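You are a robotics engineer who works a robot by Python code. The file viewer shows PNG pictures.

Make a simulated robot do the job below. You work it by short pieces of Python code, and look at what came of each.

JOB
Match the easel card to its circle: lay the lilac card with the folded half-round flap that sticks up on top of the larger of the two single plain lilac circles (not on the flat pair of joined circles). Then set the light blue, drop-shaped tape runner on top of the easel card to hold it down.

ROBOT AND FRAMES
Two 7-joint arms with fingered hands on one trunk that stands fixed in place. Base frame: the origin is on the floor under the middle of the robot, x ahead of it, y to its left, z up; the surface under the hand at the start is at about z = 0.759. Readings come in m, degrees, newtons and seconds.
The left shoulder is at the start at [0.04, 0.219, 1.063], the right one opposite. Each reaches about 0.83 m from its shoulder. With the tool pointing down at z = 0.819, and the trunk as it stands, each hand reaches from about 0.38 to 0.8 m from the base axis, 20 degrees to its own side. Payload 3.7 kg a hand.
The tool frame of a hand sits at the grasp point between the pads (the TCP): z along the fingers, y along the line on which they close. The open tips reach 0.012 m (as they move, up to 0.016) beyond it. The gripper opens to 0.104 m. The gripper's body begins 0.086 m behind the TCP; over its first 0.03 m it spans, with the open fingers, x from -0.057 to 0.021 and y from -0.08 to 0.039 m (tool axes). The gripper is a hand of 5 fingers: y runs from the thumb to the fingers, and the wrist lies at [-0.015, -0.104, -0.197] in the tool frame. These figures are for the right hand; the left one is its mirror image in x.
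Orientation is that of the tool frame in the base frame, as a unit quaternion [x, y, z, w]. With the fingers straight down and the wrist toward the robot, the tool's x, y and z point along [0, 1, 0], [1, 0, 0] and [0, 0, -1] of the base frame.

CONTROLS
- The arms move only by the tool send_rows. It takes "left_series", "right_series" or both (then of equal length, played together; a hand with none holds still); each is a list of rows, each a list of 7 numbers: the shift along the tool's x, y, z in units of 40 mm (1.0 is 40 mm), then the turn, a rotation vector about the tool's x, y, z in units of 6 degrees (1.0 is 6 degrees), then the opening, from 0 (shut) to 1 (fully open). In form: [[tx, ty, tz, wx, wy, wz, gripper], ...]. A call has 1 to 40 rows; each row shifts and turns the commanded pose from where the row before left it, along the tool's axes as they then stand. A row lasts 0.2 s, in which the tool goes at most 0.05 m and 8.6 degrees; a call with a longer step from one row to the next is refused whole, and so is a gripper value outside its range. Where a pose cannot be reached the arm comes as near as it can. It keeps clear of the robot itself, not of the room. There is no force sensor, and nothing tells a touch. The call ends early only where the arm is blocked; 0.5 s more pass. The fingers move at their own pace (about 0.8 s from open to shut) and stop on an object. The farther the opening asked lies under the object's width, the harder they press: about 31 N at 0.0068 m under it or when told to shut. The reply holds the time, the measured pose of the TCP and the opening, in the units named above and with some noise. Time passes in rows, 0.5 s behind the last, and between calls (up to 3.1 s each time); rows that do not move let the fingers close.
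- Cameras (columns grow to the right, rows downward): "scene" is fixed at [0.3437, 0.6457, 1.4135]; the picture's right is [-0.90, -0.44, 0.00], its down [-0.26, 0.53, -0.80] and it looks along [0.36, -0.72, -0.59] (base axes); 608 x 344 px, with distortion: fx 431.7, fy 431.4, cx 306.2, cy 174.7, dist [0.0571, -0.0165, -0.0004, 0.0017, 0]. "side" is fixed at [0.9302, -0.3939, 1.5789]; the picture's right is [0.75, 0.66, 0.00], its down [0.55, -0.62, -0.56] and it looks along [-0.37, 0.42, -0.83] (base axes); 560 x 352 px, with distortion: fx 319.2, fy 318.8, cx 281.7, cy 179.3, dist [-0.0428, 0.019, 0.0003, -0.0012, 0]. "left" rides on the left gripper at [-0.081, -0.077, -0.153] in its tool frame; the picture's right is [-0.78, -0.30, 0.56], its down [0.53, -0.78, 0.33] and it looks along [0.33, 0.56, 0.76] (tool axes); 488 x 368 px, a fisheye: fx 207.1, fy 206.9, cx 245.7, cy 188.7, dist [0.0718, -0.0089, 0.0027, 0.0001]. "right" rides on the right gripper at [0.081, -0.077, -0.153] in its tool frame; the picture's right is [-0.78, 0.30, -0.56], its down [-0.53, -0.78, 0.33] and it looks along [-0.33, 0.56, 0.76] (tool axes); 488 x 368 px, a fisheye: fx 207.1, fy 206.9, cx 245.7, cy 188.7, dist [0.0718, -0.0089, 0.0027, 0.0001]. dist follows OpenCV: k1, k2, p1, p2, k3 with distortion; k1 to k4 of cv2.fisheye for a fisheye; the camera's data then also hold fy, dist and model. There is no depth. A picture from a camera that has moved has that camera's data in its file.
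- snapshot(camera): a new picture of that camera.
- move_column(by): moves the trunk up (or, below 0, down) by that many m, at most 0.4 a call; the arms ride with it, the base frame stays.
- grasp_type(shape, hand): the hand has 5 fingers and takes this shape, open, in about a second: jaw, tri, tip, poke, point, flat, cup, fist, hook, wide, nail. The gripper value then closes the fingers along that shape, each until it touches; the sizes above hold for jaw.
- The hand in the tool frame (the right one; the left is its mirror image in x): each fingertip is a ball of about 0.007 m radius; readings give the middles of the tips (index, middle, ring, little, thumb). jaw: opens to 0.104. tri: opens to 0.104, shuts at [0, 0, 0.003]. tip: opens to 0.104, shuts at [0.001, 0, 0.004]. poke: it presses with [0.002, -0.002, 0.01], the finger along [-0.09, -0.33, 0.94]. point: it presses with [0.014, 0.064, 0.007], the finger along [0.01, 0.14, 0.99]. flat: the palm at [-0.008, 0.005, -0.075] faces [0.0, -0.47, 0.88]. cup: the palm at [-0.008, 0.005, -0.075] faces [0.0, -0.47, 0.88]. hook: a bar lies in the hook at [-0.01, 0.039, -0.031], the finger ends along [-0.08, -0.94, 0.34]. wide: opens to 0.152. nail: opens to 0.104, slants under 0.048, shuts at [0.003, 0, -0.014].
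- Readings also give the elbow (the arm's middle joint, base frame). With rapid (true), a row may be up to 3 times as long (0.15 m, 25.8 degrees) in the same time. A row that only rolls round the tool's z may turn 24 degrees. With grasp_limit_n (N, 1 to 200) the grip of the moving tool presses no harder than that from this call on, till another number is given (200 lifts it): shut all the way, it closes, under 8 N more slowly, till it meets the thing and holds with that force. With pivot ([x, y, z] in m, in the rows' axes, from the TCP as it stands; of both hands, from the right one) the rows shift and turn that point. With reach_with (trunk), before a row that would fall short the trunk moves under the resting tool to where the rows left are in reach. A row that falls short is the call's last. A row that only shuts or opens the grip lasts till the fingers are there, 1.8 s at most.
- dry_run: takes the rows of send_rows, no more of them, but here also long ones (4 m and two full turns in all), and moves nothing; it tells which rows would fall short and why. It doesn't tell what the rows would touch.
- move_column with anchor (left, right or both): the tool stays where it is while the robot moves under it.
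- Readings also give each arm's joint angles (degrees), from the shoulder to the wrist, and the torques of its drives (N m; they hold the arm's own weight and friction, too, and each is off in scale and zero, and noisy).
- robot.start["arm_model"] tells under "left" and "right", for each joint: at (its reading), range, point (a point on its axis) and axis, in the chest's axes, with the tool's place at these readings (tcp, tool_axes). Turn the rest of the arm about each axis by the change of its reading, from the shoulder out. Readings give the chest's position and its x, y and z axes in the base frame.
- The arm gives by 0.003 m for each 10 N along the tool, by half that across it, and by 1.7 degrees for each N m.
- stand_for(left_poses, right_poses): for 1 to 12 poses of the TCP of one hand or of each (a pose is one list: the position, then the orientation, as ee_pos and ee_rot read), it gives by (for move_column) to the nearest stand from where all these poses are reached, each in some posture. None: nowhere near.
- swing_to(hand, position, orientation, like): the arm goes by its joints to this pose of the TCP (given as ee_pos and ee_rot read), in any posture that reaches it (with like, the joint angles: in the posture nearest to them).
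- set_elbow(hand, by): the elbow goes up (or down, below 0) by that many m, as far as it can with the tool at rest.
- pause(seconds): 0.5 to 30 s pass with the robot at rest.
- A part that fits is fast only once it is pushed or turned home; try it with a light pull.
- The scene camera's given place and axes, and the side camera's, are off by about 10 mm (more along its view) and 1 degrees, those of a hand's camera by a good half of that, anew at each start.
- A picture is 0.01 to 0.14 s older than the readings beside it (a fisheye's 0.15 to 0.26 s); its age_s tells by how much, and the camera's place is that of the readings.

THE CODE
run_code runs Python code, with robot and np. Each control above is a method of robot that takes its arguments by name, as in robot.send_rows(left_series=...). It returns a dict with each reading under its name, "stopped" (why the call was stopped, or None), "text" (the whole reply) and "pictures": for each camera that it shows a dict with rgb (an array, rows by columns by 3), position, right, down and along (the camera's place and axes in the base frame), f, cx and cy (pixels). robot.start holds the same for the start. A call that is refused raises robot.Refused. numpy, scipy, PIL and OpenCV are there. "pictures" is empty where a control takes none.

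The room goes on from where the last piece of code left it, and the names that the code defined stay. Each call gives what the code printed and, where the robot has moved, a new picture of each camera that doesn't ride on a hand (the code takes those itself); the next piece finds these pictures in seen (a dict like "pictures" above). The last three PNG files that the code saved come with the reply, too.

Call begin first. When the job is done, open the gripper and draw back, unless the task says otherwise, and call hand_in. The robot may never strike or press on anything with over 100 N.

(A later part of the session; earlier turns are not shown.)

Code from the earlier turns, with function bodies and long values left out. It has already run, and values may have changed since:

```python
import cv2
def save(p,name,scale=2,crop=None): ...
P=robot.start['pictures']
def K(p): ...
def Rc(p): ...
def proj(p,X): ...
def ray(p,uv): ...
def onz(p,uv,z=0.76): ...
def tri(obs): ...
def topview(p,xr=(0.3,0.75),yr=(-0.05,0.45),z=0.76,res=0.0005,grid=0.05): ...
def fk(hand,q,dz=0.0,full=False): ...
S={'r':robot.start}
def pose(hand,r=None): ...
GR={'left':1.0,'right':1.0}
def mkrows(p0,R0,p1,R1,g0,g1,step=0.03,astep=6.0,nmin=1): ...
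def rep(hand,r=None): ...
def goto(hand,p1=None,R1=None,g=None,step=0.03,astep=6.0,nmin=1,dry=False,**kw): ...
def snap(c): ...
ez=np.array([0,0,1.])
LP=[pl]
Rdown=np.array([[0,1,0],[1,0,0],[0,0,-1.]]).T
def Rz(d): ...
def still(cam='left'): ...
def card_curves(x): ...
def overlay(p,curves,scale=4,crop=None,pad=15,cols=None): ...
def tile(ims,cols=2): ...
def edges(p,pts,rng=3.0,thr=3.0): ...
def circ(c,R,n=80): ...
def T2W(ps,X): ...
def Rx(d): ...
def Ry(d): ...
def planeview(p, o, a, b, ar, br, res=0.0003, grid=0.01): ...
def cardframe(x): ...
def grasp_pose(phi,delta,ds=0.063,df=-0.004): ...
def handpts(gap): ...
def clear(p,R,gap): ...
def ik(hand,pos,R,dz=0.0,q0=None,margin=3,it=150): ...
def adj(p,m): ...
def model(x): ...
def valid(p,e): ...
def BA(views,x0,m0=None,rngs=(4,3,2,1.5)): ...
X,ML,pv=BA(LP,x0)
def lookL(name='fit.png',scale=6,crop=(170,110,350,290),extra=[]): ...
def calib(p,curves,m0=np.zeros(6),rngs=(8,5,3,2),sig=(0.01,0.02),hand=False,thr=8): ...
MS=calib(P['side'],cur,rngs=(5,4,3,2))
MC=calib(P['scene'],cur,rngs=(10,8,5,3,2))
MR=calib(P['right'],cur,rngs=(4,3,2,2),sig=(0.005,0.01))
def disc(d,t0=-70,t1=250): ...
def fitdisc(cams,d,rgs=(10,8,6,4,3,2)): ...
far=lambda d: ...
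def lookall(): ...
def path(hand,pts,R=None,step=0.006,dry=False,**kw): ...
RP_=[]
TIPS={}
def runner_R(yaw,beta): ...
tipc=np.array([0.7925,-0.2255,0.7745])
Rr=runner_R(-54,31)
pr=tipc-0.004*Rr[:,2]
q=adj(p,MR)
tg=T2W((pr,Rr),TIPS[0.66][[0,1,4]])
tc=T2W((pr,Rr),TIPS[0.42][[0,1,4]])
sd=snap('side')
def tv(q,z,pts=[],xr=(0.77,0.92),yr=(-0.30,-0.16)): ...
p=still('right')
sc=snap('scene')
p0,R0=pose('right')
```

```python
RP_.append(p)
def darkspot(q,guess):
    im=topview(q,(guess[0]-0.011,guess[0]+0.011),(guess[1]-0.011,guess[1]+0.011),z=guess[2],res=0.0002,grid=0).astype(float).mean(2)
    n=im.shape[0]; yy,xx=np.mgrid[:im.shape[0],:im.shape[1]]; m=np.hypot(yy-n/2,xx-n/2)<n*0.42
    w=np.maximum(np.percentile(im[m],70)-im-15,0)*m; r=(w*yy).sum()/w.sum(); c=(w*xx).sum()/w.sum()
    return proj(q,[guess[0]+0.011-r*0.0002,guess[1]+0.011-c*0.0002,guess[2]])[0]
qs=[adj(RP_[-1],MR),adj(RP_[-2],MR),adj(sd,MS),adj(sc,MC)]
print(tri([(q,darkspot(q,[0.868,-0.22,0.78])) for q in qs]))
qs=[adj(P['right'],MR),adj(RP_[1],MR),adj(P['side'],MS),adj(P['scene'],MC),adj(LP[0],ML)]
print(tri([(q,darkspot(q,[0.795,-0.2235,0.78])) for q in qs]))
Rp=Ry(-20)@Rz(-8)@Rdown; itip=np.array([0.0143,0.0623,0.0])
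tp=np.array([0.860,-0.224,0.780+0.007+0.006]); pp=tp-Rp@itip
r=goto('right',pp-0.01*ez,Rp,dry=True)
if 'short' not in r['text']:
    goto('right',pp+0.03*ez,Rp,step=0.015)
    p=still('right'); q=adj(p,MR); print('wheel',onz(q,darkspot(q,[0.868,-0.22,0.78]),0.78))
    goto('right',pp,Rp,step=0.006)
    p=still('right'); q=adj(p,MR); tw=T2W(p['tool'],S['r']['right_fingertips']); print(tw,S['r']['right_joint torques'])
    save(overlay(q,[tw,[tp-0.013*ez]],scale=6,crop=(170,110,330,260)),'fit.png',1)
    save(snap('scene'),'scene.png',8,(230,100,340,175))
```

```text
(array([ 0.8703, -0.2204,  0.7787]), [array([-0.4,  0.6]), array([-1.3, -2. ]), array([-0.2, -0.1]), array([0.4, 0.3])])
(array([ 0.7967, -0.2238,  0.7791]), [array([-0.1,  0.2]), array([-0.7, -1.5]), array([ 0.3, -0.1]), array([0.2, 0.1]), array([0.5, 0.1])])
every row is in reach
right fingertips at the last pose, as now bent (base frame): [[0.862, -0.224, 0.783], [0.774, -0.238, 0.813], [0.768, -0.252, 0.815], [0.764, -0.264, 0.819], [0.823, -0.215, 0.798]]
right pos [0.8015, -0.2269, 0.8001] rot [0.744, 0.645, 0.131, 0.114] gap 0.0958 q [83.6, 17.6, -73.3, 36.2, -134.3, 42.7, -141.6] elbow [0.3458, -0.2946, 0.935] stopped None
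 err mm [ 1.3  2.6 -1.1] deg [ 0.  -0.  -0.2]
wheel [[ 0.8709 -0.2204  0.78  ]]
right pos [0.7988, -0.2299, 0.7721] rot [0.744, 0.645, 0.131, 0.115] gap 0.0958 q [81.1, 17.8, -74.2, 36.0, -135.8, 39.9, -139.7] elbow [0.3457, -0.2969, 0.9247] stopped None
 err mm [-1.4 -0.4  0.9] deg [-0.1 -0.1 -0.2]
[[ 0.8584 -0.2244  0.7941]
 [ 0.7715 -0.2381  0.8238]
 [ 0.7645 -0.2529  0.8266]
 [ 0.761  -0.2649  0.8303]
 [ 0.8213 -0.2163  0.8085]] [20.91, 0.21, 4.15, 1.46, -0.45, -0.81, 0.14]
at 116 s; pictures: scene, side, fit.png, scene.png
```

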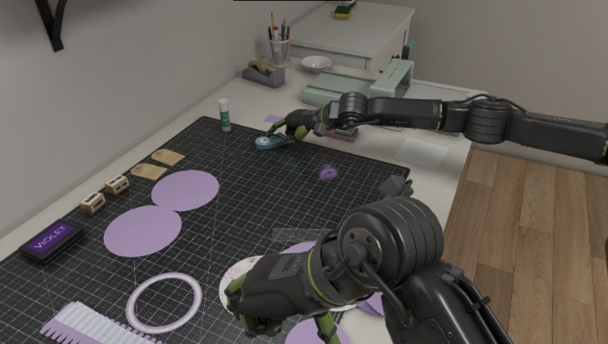

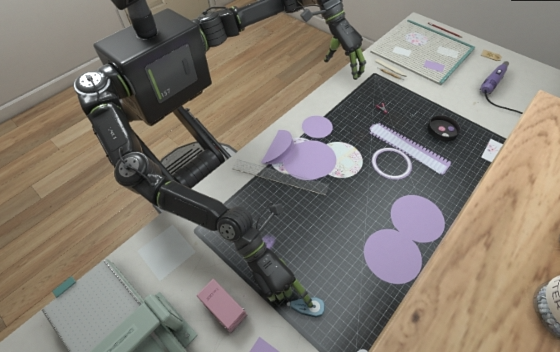

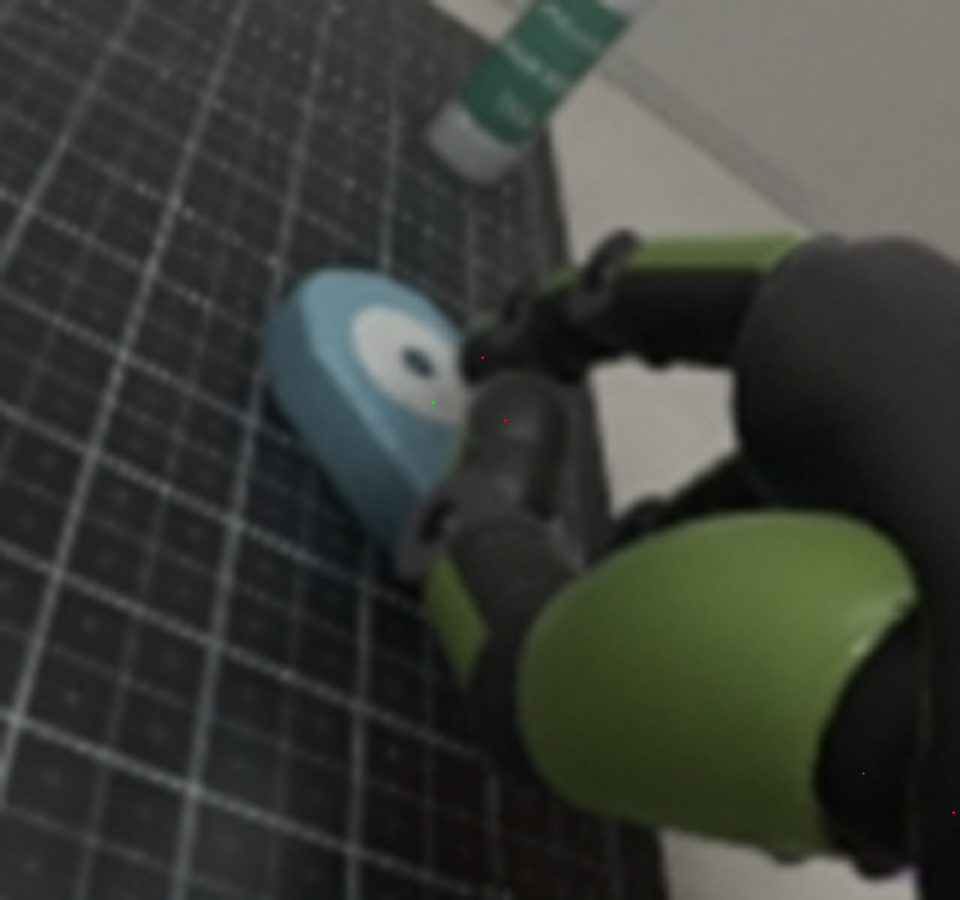

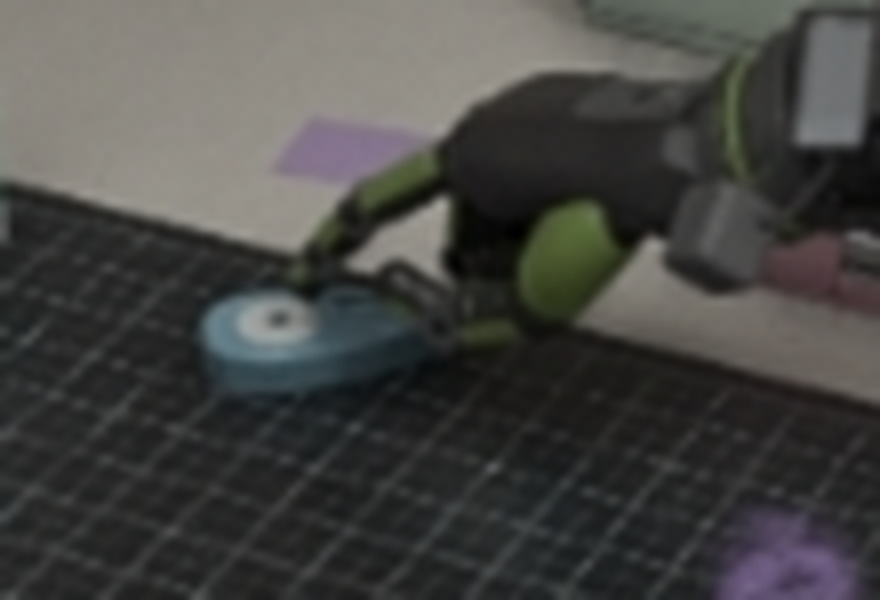

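```python
def rel(hand,dw,n=1,g=None,R=None,**kw):
    R=pose(hand)[1] if R is None else R; g=GR[hand] if g is None else g; GR[hand]=g
    S['r']=robot.send_rows(**{hand+'_series':[[float(v) for v in R.T@np.array(dw)/n/0.04]+[0,0,0,g]]*n},**kw); return S['r']
def Jv(hand,q,tip):
    f=lambda q:(lambda p,R:p+R@tip)(*fk(hand,q)); q=np.array(q,float)
    return np.stack([(f(q+0.01*np.eye(7)[i])-f(q))/np.radians(0.01) for i in range(7)],1)
J=Jv('right',S['r']['right_joint angles'],itip); print('dz/dq',J[2])
def st(): 
    r=S['r']; print(np.round(T2W(pose('right'),r['right_fingertips'])[0],4),r['right_fingertips'][0],r['right_joint torques'],r['stopped'])
rel('right',[0.003,0,-0.003],2,R=Rp); st()
t0=np.array(S['r']['right_joint torques'])
for i in range(6):
    rel('right',[0,0,-0.0015],1,R=Rp); st()
    dt=np.array(S['r']['right_joint torques'])-t0; F=-(dt@J[2])/(J[2]@J[2]); print('   F',round(F,1))
    if F>2.5: break
```

```text
dz/dq [ 0.8176  0.001   0.2442  0.1377 -0.0606 -0.1891  0.0238]
[ 0.8636 -0.2248  0.7916] [0.0143, 0.0623, -0.0003] [21.37, 0.63, 4.53, 1.57, -0.45, -0.98, 0.1] None
[ 0.8629 -0.2258  0.7906] [0.0143, 0.0623, -0.0003] [20.13, 1.04, 3.8, 1.67, -0.5, -0.93, 0.03] None
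   F 1.5
[ 0.8638 -0.2257  0.7886] [0.0143, 0.0623, -0.0003] [20.87, 0.09, 3.67, 2.11, -0.43, -0.87, 0.05] None
   F 0.7
[ 0.8636 -0.225   0.7879] [0.0143, 0.0623, -0.0003] [20.28, 0.63, 3.72, 1.14, -0.44, -0.92, 0.03] None
   F 1.5
[ 0.8638 -0.2249  0.7847] [0.0143, 0.0623, -0.0003] [20.24, 0.47, 4.23, 1.8, -0.28, -0.88, -0.08] None
   F 1.3
[ 0.8649 -0.2275  0.7844] [0.0139, 0.0645, -0.0001] [18.57, 1.48, 2.79, 0.86, -0.44, -0.38, 0.14] None
   F 3.7
at 120 s; pictures: scene, side
```

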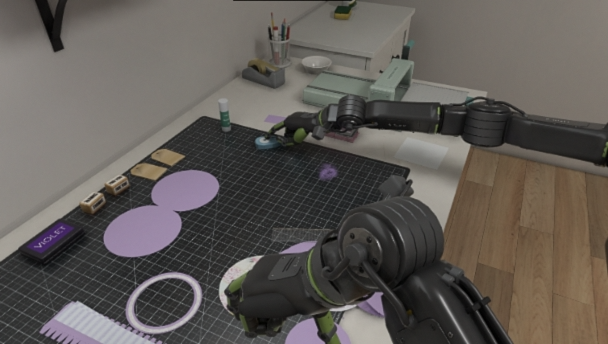

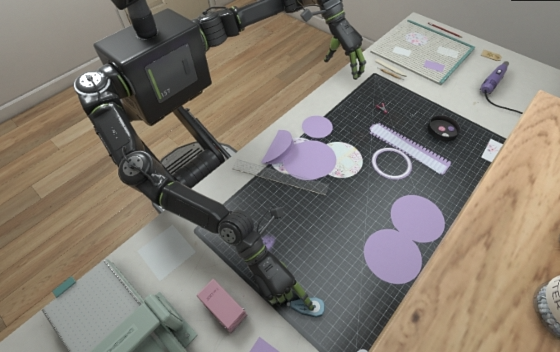

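```python
rel('right',[0,0,-0.0007],1,R=Rp); st()
rel('right',[-0.025,0.003,0],8,R=Rp); st()
p=still('right'); q=adj(p,MR); tw=T2W(p['tool'],S['r']['right_fingertips'])
save(overlay(q,[tw],scale=5,crop=(170,110,330,260)),'fit.png',1)
save(snap('scene'),'scene.png',8,(240,105,350,180))
```

```text
[ 0.8644 -0.2275  0.7856] [0.0132, 0.0642, -0.0015] [19.08, 0.59, 2.61, 1.74, -0.36, -0.45, -0.01] None
[ 0.8374 -0.223   0.7846] [0.0138, 0.0638, 0.0] [17.6, 0.24, 4.83, 0.7, -0.15, -0.22, -0.15] None
at 123 s; pictures: scene, side, fit.png, scene.png
```

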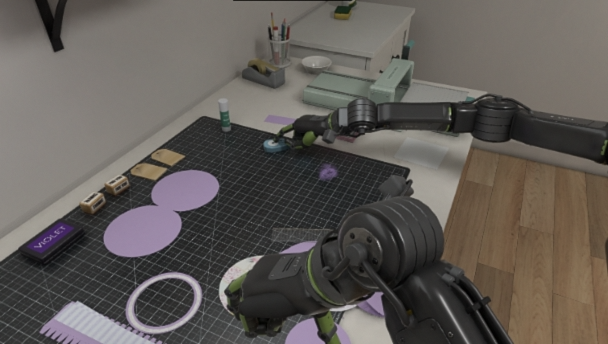

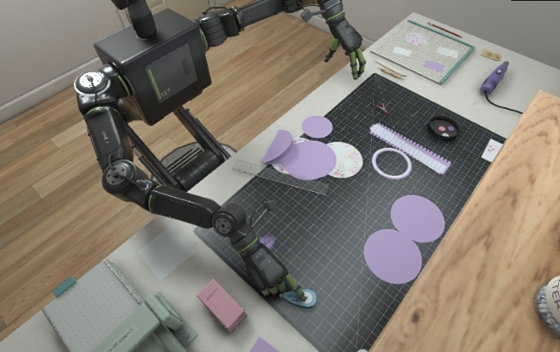

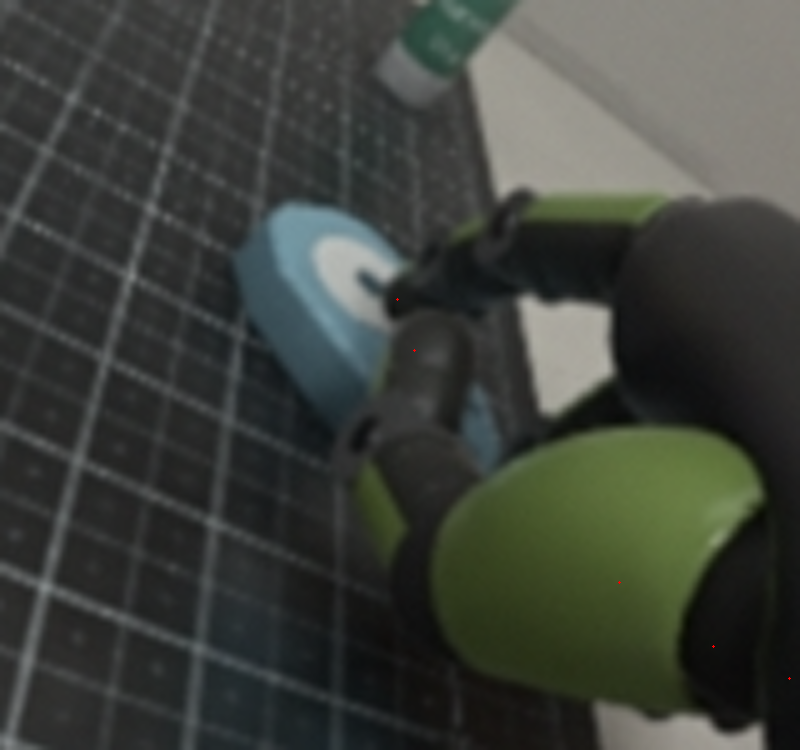

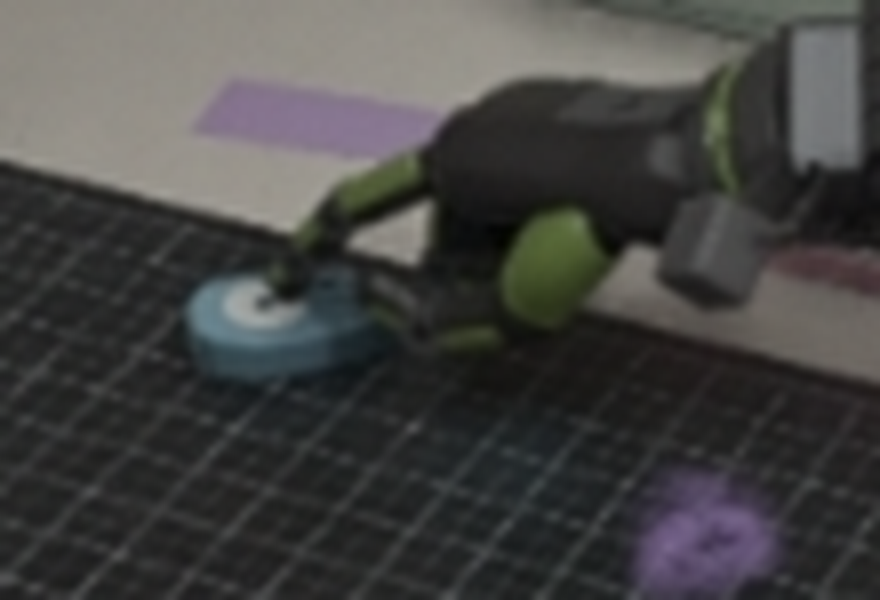

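```python
rel('right',[-0.072,0.026,0],18,R=Rp); st()
rel('right',[0,0,0.012],3,R=Rp); rel('right',[0,0,0.07],5,R=Rp); st()
p=still('right'); RP_.append(p); sd=snap('side'); sc=snap('scene')
save(tile([tv(q,0.778,xr=(0.70,0.85),yr=(-0.28,-0.14)) for q in [adj(p,MR),adj(sd,MS),adj(sc,MC)]],3),'top.png',1)
```

```text
[ 0.7653 -0.197   0.7842] [0.0137, 0.0626, 0.0002] [15.33, 0.77, 6.07, 2.04, -0.3, -0.26, 0.0] None
[ 0.765  -0.1975  0.8653] [0.0137, 0.0626, 0.0002] [17.67, 0.18, 7.3, 0.45, -0.86, -0.68, -0.01] None
at 131 s; pictures: scene, side, top.png
```

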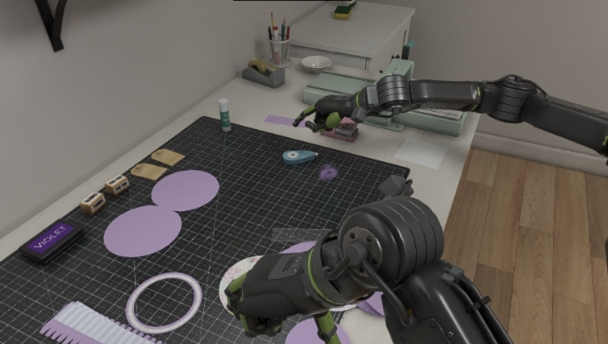

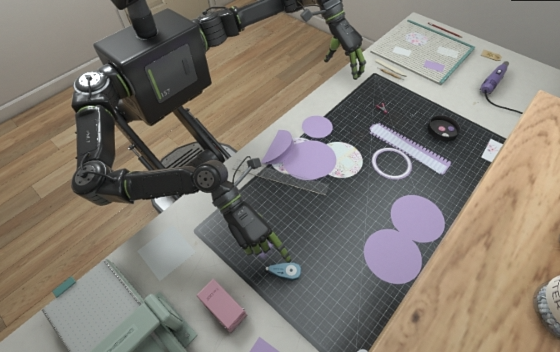

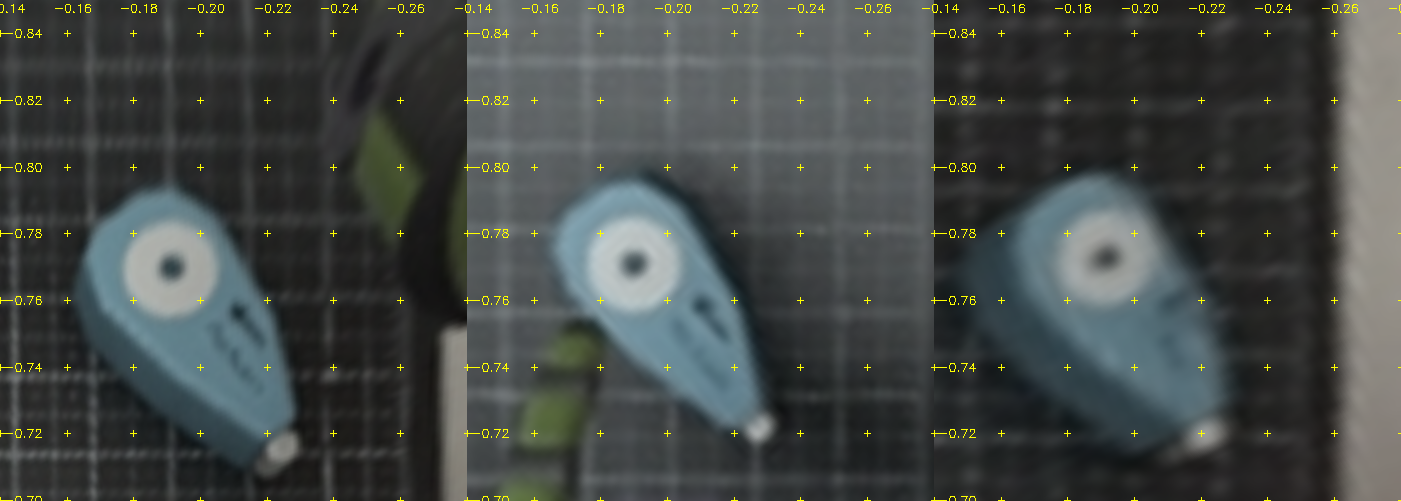

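```python
S['r']=robot.grasp_type(shape='tri',hand='right'); GR['right']=1.0
Rr=runner_R(-52,23); wheel=np.array([0.771,-0.191,0.7728]); axr=np.array([0.83,0.56,0])
tipc=wheel-0.004*axr; pr=tipc-0.004*Rr[:,2]
p0,R0=pose('right'); g=0.66
rows=mkrows(p0,R0,pr+0.06*ez,Rr,g,g)+mkrows(pr+0.06*ez,Rr,pr,Rr,g,g,step=0.01)
t=robot.dry_run(right_series=rows)['text']; print(t)
if 'short' not in t:
    goto('right',pr+0.07*ez,Rr,g=0.66,step=0.02)
    goto('right',pr+0.03*ez,Rr,step=0.01)
    p=still('right'); RP_.append(p); q=adj(p,MR)
    tg=T2W((pr,Rr),TIPS[0.66][[0,1,4]]); tc=T2W((pr,Rr),TIPS[0.42][[0,1,4]])
    save(overlay(q,[T2W(p['tool'],S['r']['right_fingertips']),tg,tc],scale=5,crop=(150,150,340,320)),'fit.png',1)
    save(tile([tv(c,0.778,np.r_[tg,tc],xr=(0.70,0.85),yr=(-0.28,-0.14)) for c in [q,adj(snap('side'),MS),adj(sd,MS)]],3),'top.png',1)
```

```text
every row is in reach
right fingertips at the last pose, as now bent (base frame): [[0.812, -0.235, 0.778], [0.797, -0.242, 0.77], [0.726, -0.215, 0.821], [0.717, -0.222, 0.821], [0.735, -0.148, 0.775]]
right pos [0.769, -0.1958, 0.8461] rot [0.926, 0.319, 0.191, -0.065] gap 0.0663 q [89.2, 10.5, -67.4, 34.3, -140.2, 71.6, -96.6] elbow [0.3548, -0.2611, 0.9683] stopped None
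 err mm [ 2.6 -1.6 -0.4] deg [ 0.1 -0.3 -0. ]
right pos [0.7648, -0.1914, 0.8079] rot [0.927, 0.319, 0.186, -0.064] gap 0.0665 q [85.5, 11.8, -69.0, 37.8, -141.3, 70.5, -93.2] elbow [0.355, -0.2634, 0.9485] stopped None
 err mm [-1.6  2.8  1.4] deg [-0.2  0.2 -0. ]
at 136 s; pictures: scene, side, fit.png, top.png
```

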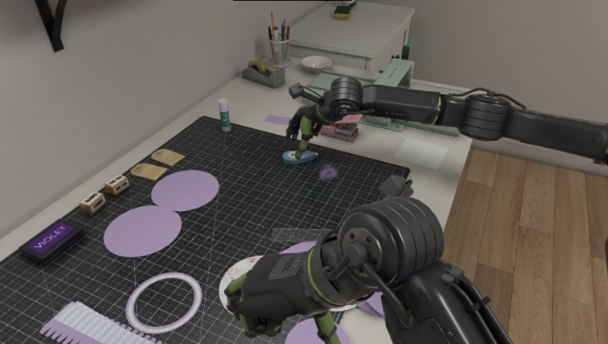

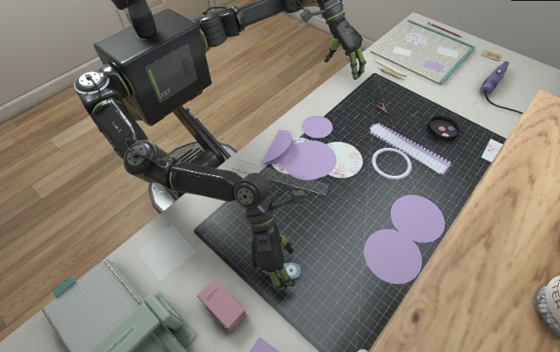

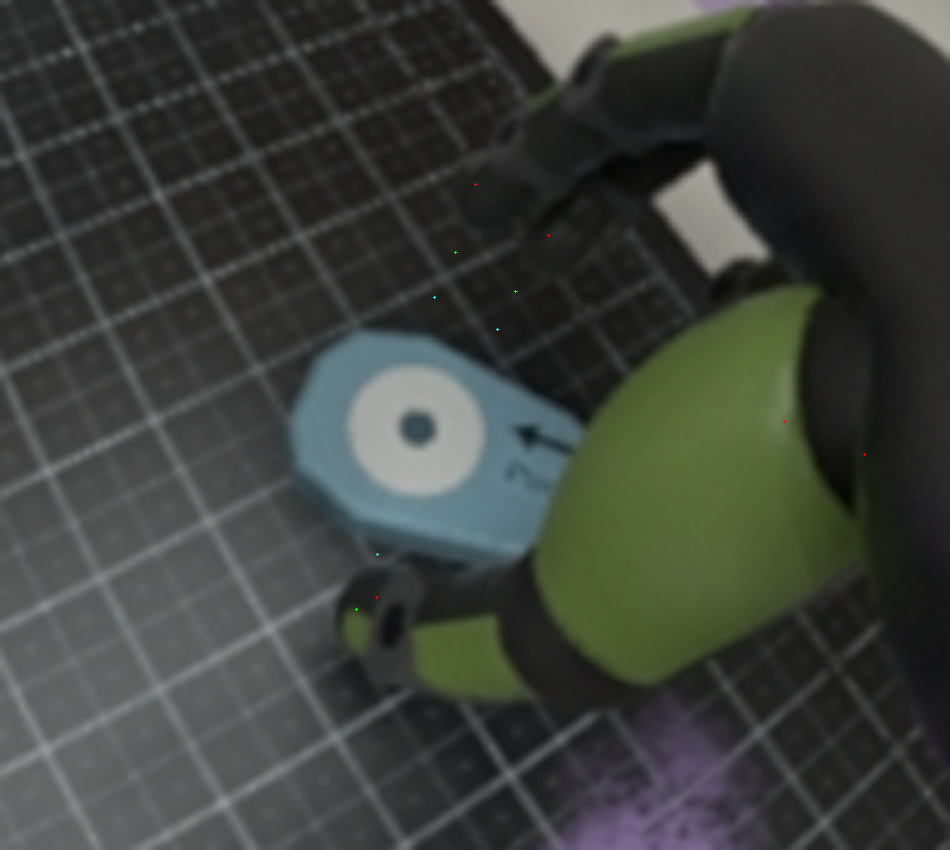

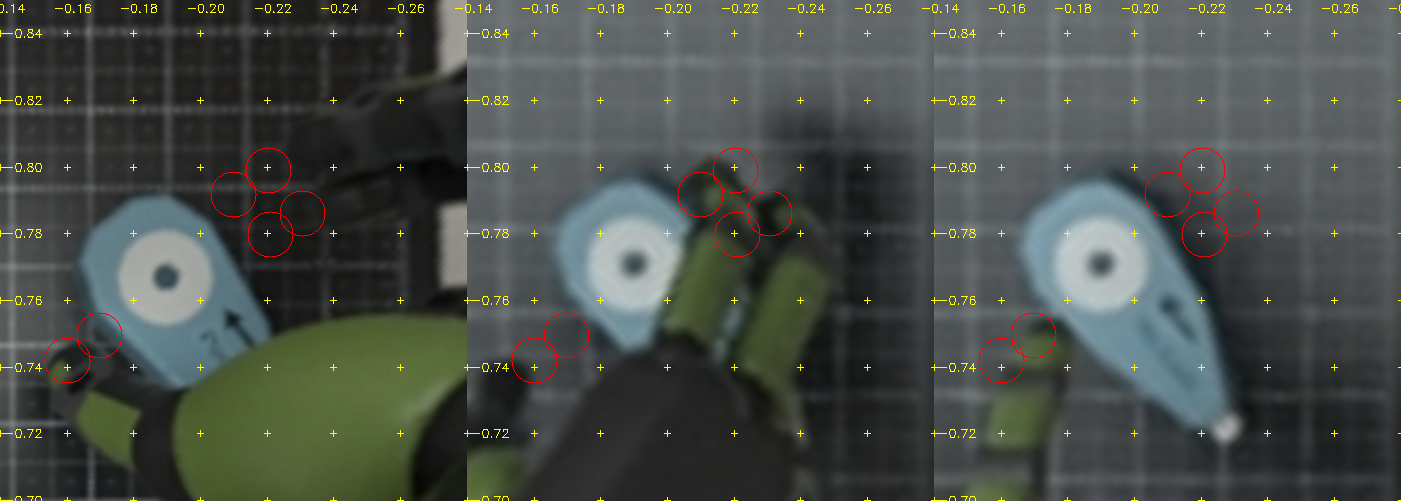

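```python
pr2=pr+np.array([-0.0035,-0.001,0.0003])
goto('right',pr2,Rr,step=0.005)
print(T2W(pose('right'),S['r']['right_fingertips']),S['r']['right_joint torques'])
p=still('right'); save(overlay(adj(p,MR),[T2W(p['tool'],S['r']['right_fingertips'])],scale=4,crop=(150,150,340,320)),'fit.png',1)
goto('right',g=0.0,nmin=8,grasp_limit_n=14)
p=still('right'); print(S['r']['right_finger_gap'],S['r']['right_fingertips'],S['r']['right_joint torques'])
save(overlay(adj(p,MR),[T2W(p['tool'],S['r']['right_fingertips'])],scale=4,crop=(150,150,340,320)),'fit1.png',1)
save(snap('scene'),'scene.png',8,(250,105,360,180))
```

```text
right pos [0.7627, -0.196, 0.7773] rot [0.927, 0.319, 0.189, -0.065] gap 0.0665 q [82.4, 13.1, -69.9, 39.4, -142.2, 67.9, -91.1] elbow [0.3503, -0.2716, 0.9324] stopped None
 err mm [-0.2 -0.8  0.5] deg [ 0. -0. -0.]
[[ 0.7966 -0.222   0.7771]
 [ 0.7828 -0.2325  0.7709]
 [ 0.7231 -0.2188  0.8183]
 [ 0.712  -0.2249  0.821 ]
 [ 0.7373 -0.1629  0.7744]] [17.71, -0.36, 3.7, 1.28, -0.1, -0.4, 0.03]
right pos [0.763, -0.1963, 0.7768] rot [0.926, 0.319, 0.19, -0.067] gap 0.0389 q [82.4, 13.1, -69.8, 39.3, -142.0, 67.8, -91.3] elbow [0.3503, -0.2716, 0.9324] stopped None
 err mm [ 0.4 -0.2 -0.7] deg [0.3 0.1 0.1]
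0.0389 [[0.009, 0.0284, 0.0038], [-0.0087, 0.0266, 0.0033], [-0.0243, -0.0047, -0.0656], [-0.0366, -0.0063, -0.0701], [0.0001, -0.021, 0.0019]] [18.05, 0.13, 3.8, 1.4, -0.17, -0.11, 0.03]
at 140 s; pictures: scene, side, fit.png, fit1.png, scene.png
```

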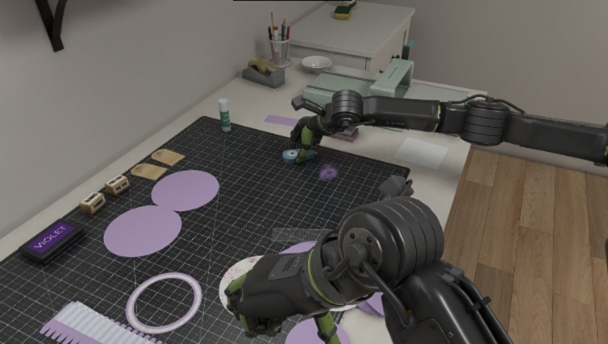

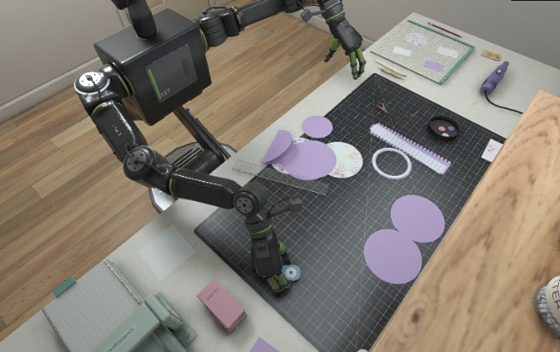

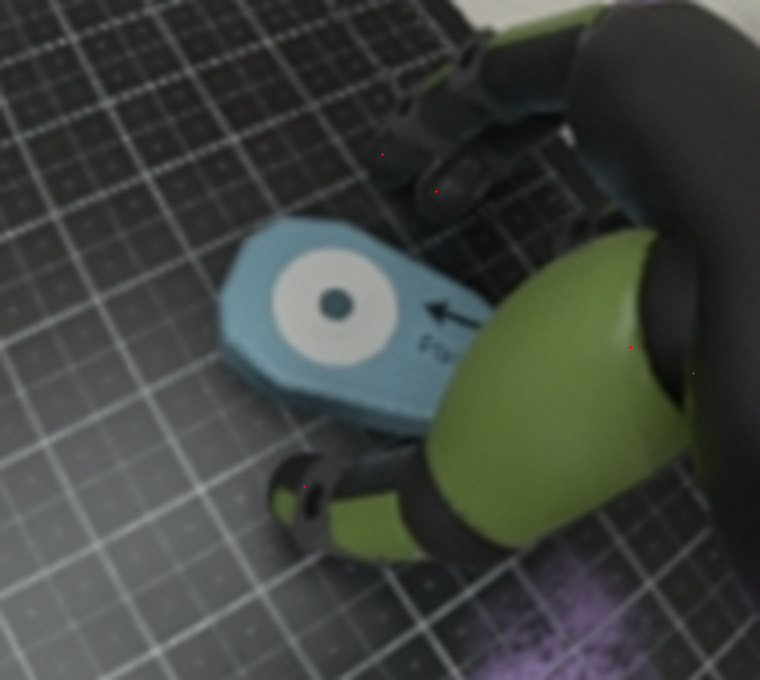

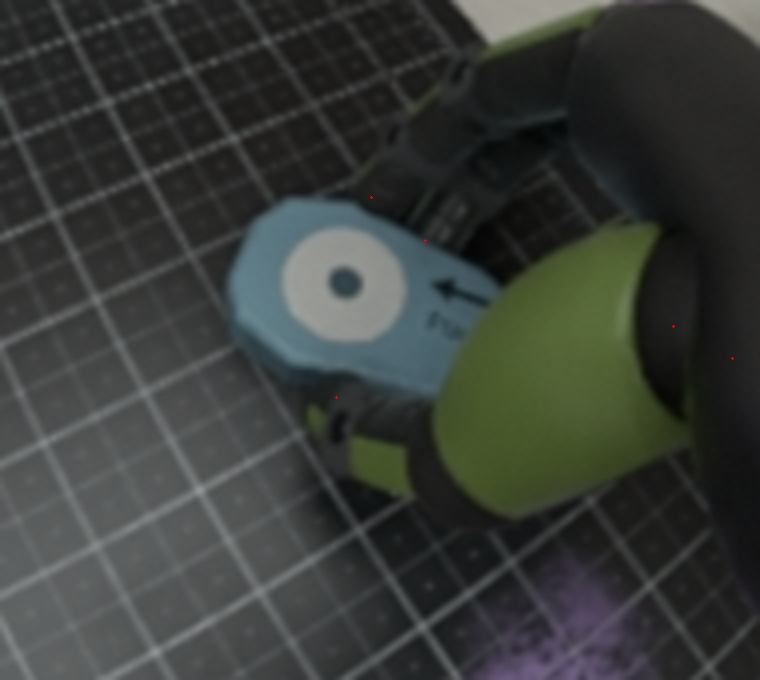

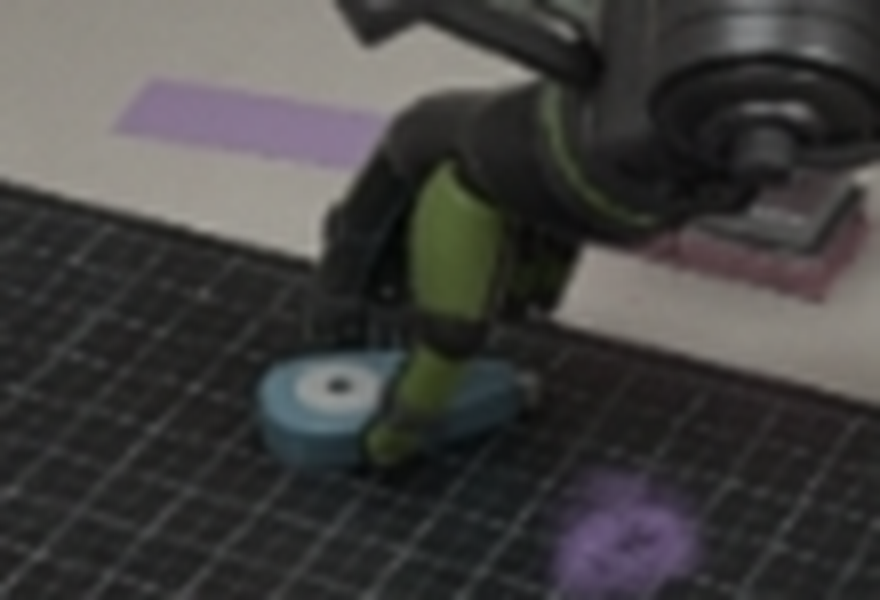

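```python
PR=pose('right'); 
rel('right',[0,0,0.02],5); rel('right',[0,0,0.06],6)
p=still('right'); rep('right'); print(S['r']['right_fingertips'])
save(overlay(adj(p,MR),[T2W(p['tool'],S['r']['right_fingertips'])],scale=4,crop=(150,150,340,320)),'fit1.png',1)
save(snap('scene'),'scene.png',8,(245,65,365,165))
pL=still('left'); sd=snap('side')
save(np.hstack([topview(q,(0.36,0.74),(-0.06,0.32),z=0.763,res=0.00055) for q in [adj(pL,ML),adj(sd,MS)]]),'top.png',1)
```

```text
right pos [0.7639, -0.1958, 0.8572] rot [0.926, 0.319, 0.189, -0.068] gap 0.0378 q [90.4, 12.0, -68.7, 37.1, -138.3, 73.7, -96.0] elbow [0.3535, -0.2675, 0.9746] stopped None
[[0.0088, 0.029, 0.0046], [-0.0087, 0.0266, 0.0033], [-0.0243, -0.0047, -0.0656], [-0.0366, -0.0063, -0.0701], [-0.0011, -0.0228, 0.0032]]
at 144 s; pictures: scene, side, fit1.png, scene.png, top.png
```

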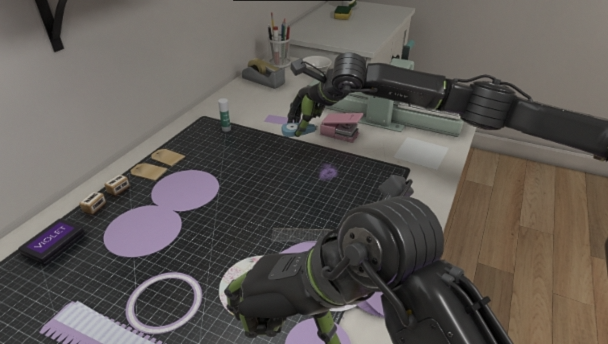

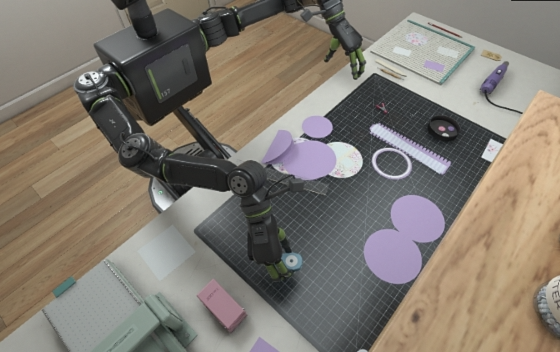

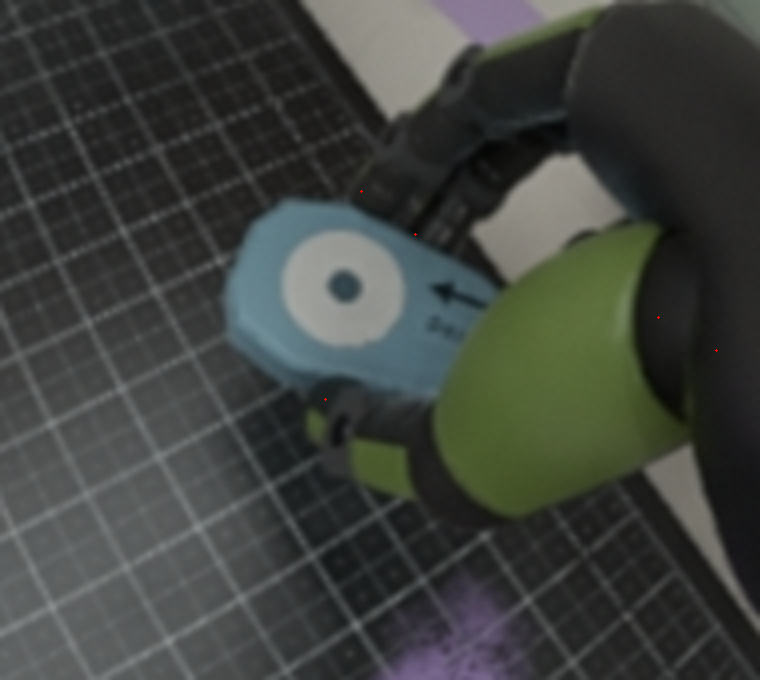

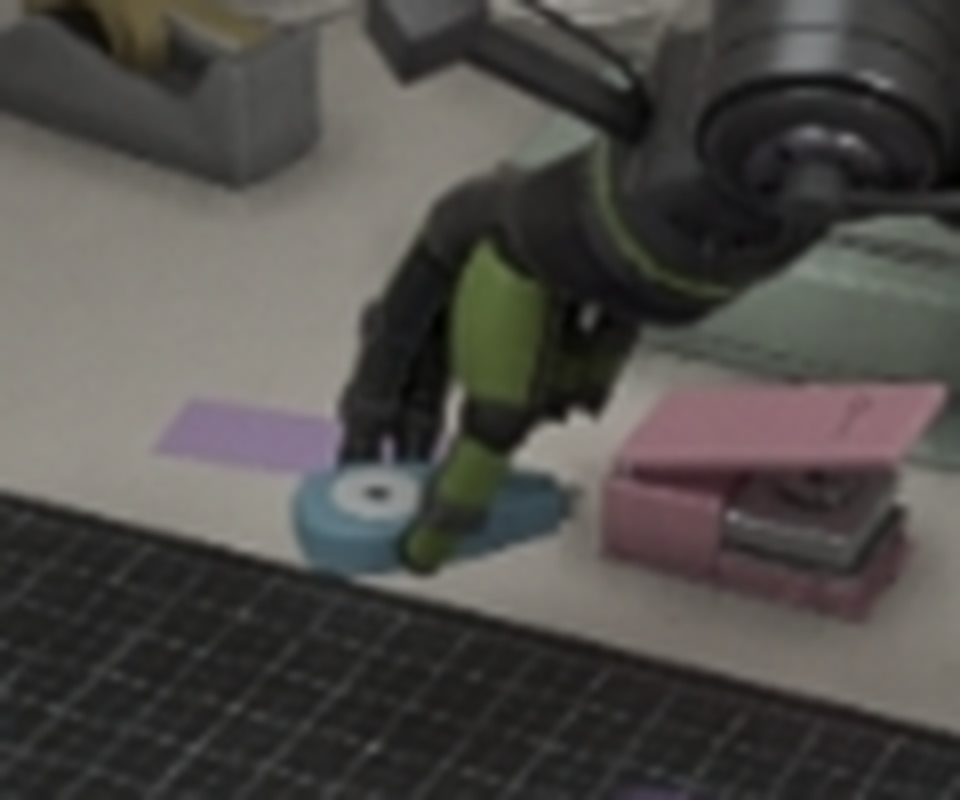

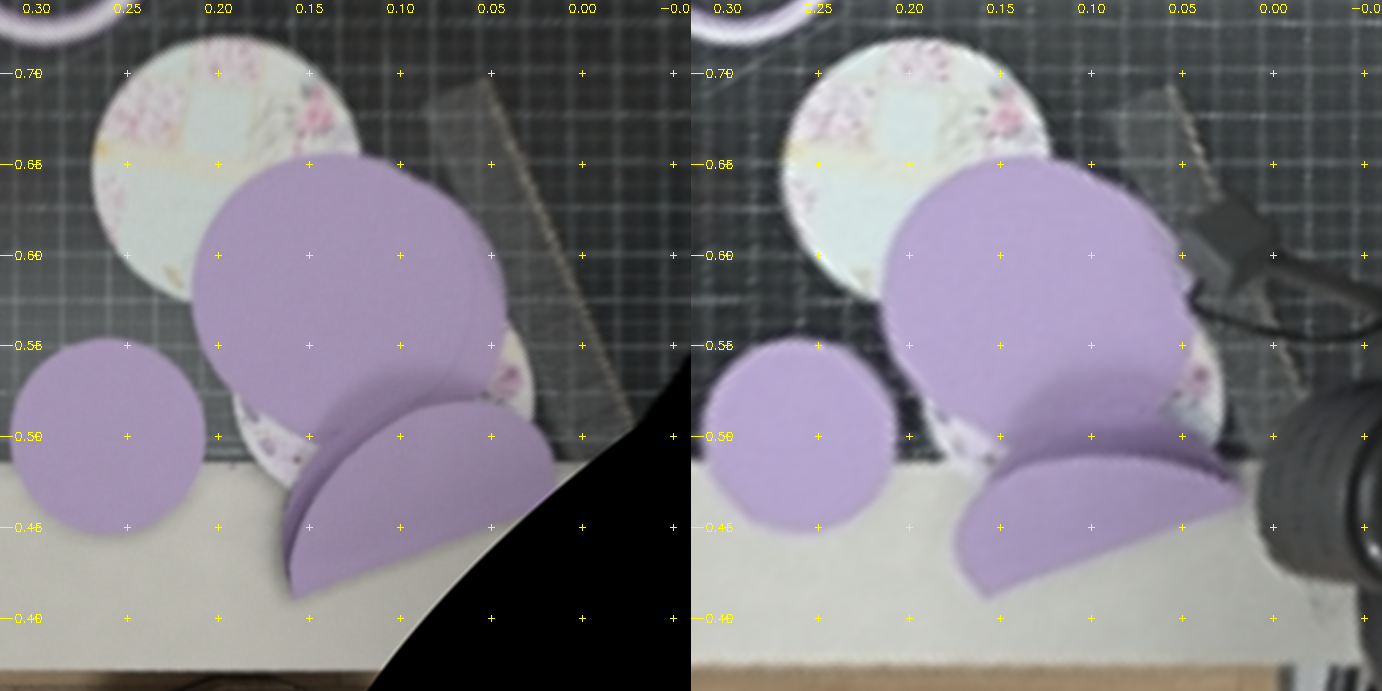

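```python
for turn in [62,52,42]:
    Rs=Rz(turn)@PR[1]; ax2=Rz(turn)@axr; ps=np.array([0.575,0.131,PR[0][2]+0.002])+0.009*ax2
    p0,R0=pose('right'); hv=ps.copy(); hv[2]=0.875
    rows=mkrows(p0,R0,hv,Rs,0,0,step=0.02)+mkrows(hv,Rs,ps,Rs,0,0,step=0.02)
    t=robot.dry_run(right_series=rows)['text']; print(turn,t)
    if 'short' not in t: break
if 'short' not in t:
    goto('right',hv,Rs,step=0.018,astep=3)
    goto('right',ps+0.025*ez,Rs,step=0.01)
    p=still('right'); print(S['r']['right_fingertips'],S['r']['right_joint torques']); save(p,'right.png',2.5)
    save(snap('left'),'left.png',4,(270,30,488,260))
```

```text
62 every row is in reach
right fingertips at the last pose, as now bent (base frame): [[0.6, 0.155, 0.777], [0.601, 0.138, 0.771], [0.577, 0.092, 0.828], [0.578, 0.079, 0.827], [0.55, 0.138, 0.775]]
right pos [0.5718, 0.1407, 0.8732] rot [0.631, 0.75, 0.127, -0.152] gap 0.0386 q [87.3, 3.0, -68.5, 72.4, -120.4, 72.1, -114.9] elbow [0.3584, -0.2153, 0.9563] stopped None
 err mm [-2.3  0.7 -1.8] deg [-0.4 -0.2 -0.2]
right pos [0.5752, 0.1399, 0.8024] rot [0.627, 0.752, 0.131, -0.154] gap 0.0386 q [80.6, 4.6, -72.6, 74.1, -124.8, 65.2, -113.7] elbow [0.3562, -0.2252, 0.9171] stopped None
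 err mm [ 1.1 -0.1 -1.4] deg [ 0.2 -0.4  0.3]
[[0.0084, 0.0295, 0.0041], [-0.0087, 0.0266, 0.0033], [-0.0243, -0.0047, -0.0656], [-0.0366, -0.0063, -0.0701], [0.0, -0.0224, 0.0018]] [17.95, -0.97, 6.75, 0.55, -0.55, -0.72, 0.11]
at 152 s; pictures: scene, side, right.png, left.png
```

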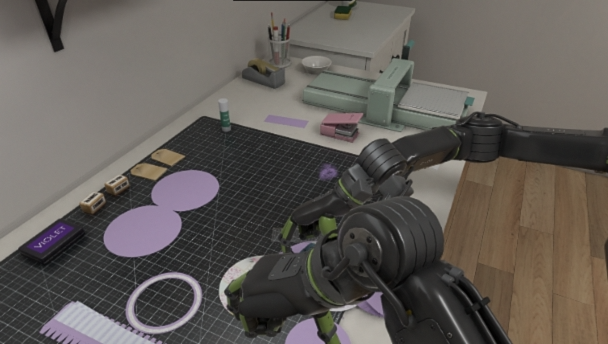

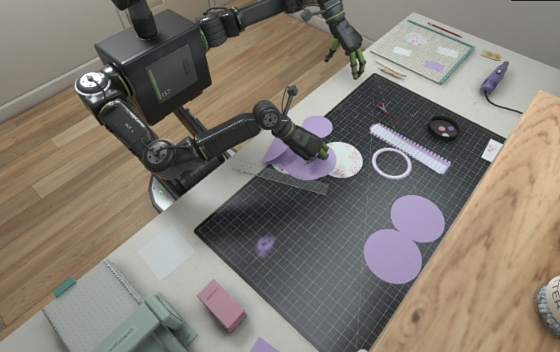

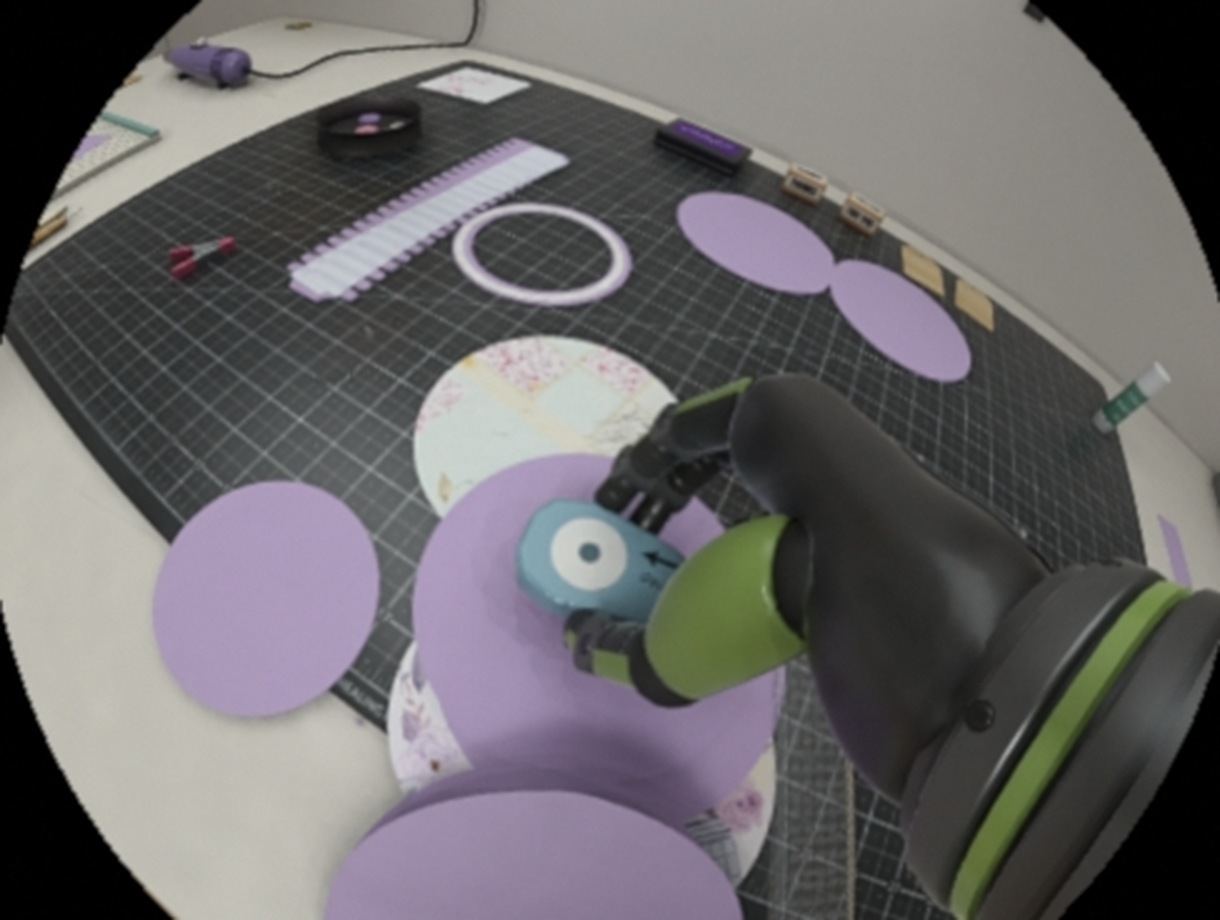

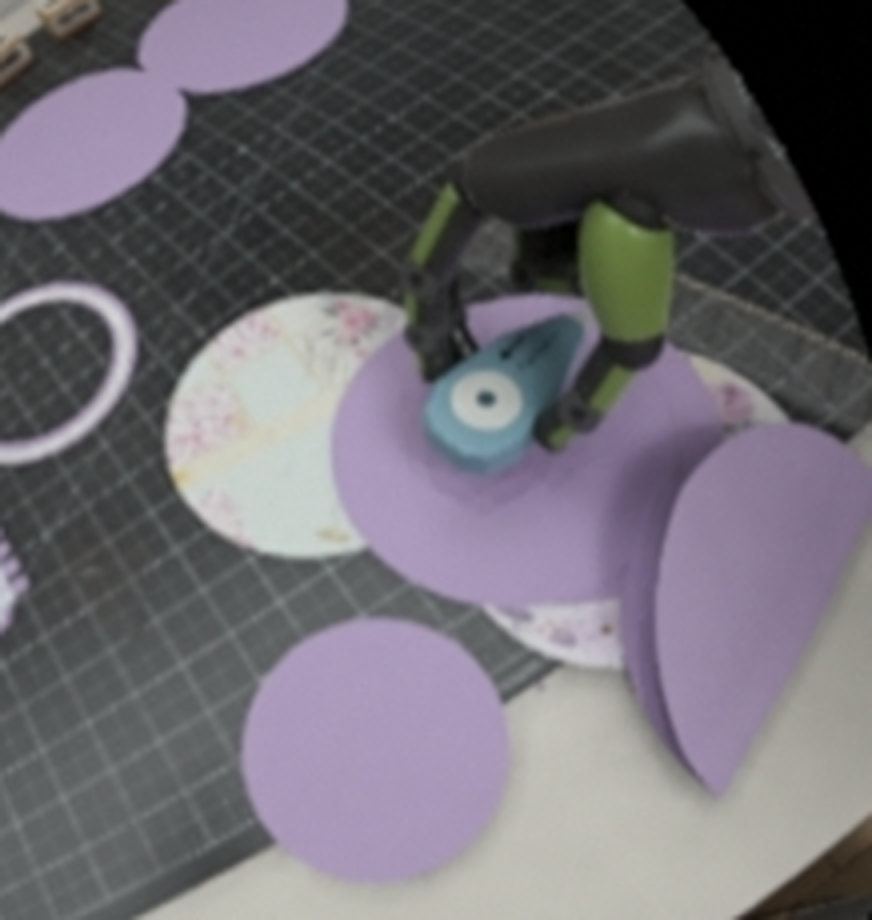

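```python
dz=pose('right')[0][2]-(ps[2]+0.004)
rel('right',[-0.002,0,-dz],6,R=Rs)
J=Jv('right',S['r']['right_joint angles'],np.zeros(3)); print(J[2])
T=[np.array(S['r']['right_joint torques'])]
for k in range(2): S['r']=robot.pause(seconds=0.5); T.append(np.array(S['r']['right_joint torques']))
t0=np.mean(T,0); print(pose('right')[0],t0)
w=1/np.array([0.6,0.5,0.5,0.4,0.1,0.1,0.08])**2
for i in range(7):
    rel('right',[0,0,-0.001],1,R=Rs)
    dt=np.array(S['r']['right_joint torques'])-t0; F=-((dt*w)@J[2])/((J[2]*w)@J[2]); print(pose('right')[0],S['r']['right_joint torques'],'F',round(F,1))
    if F>2.0: break
save(snap('left'),'left.png',6,(340,70,470,190))
```

```text
[ 0.5326 -0.0696  0.3948  0.121  -0.0351 -0.1283  0.0224]
[0.574  0.141  0.7833] [17.4667 -0.6067  6.99    1.6267 -0.4867 -0.8033 -0.01  ]
[0.5745 0.1406 0.7824] [17.68, -1.29, 6.95, 1.65, -0.52, -0.79, 0.02] F -0.2
[0.5747 0.1406 0.7822] [16.87, -1.64, 6.21, 1.27, -0.52, -0.9, 0.08] F 0.1
[0.5732 0.1408 0.7807] [17.77, -0.83, 7.13, 1.69, -0.5, -0.68, 0.06] F 0.2
[0.5729 0.1392 0.78  ] [17.08, -0.29, 6.58, 1.44, -0.47, -0.87, 0.02] F 0.2
[0.5722 0.1405 0.7791] [17.54, -0.5, 6.4, 1.76, -0.49, -0.68, 0.06] F 0.6
[0.5736 0.1403 0.7789] [15.93, -1.58, 5.74, 1.33, -0.36, -0.36, -0.05] F 3.1
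at 157 s; pictures: scene, side, left.png
```

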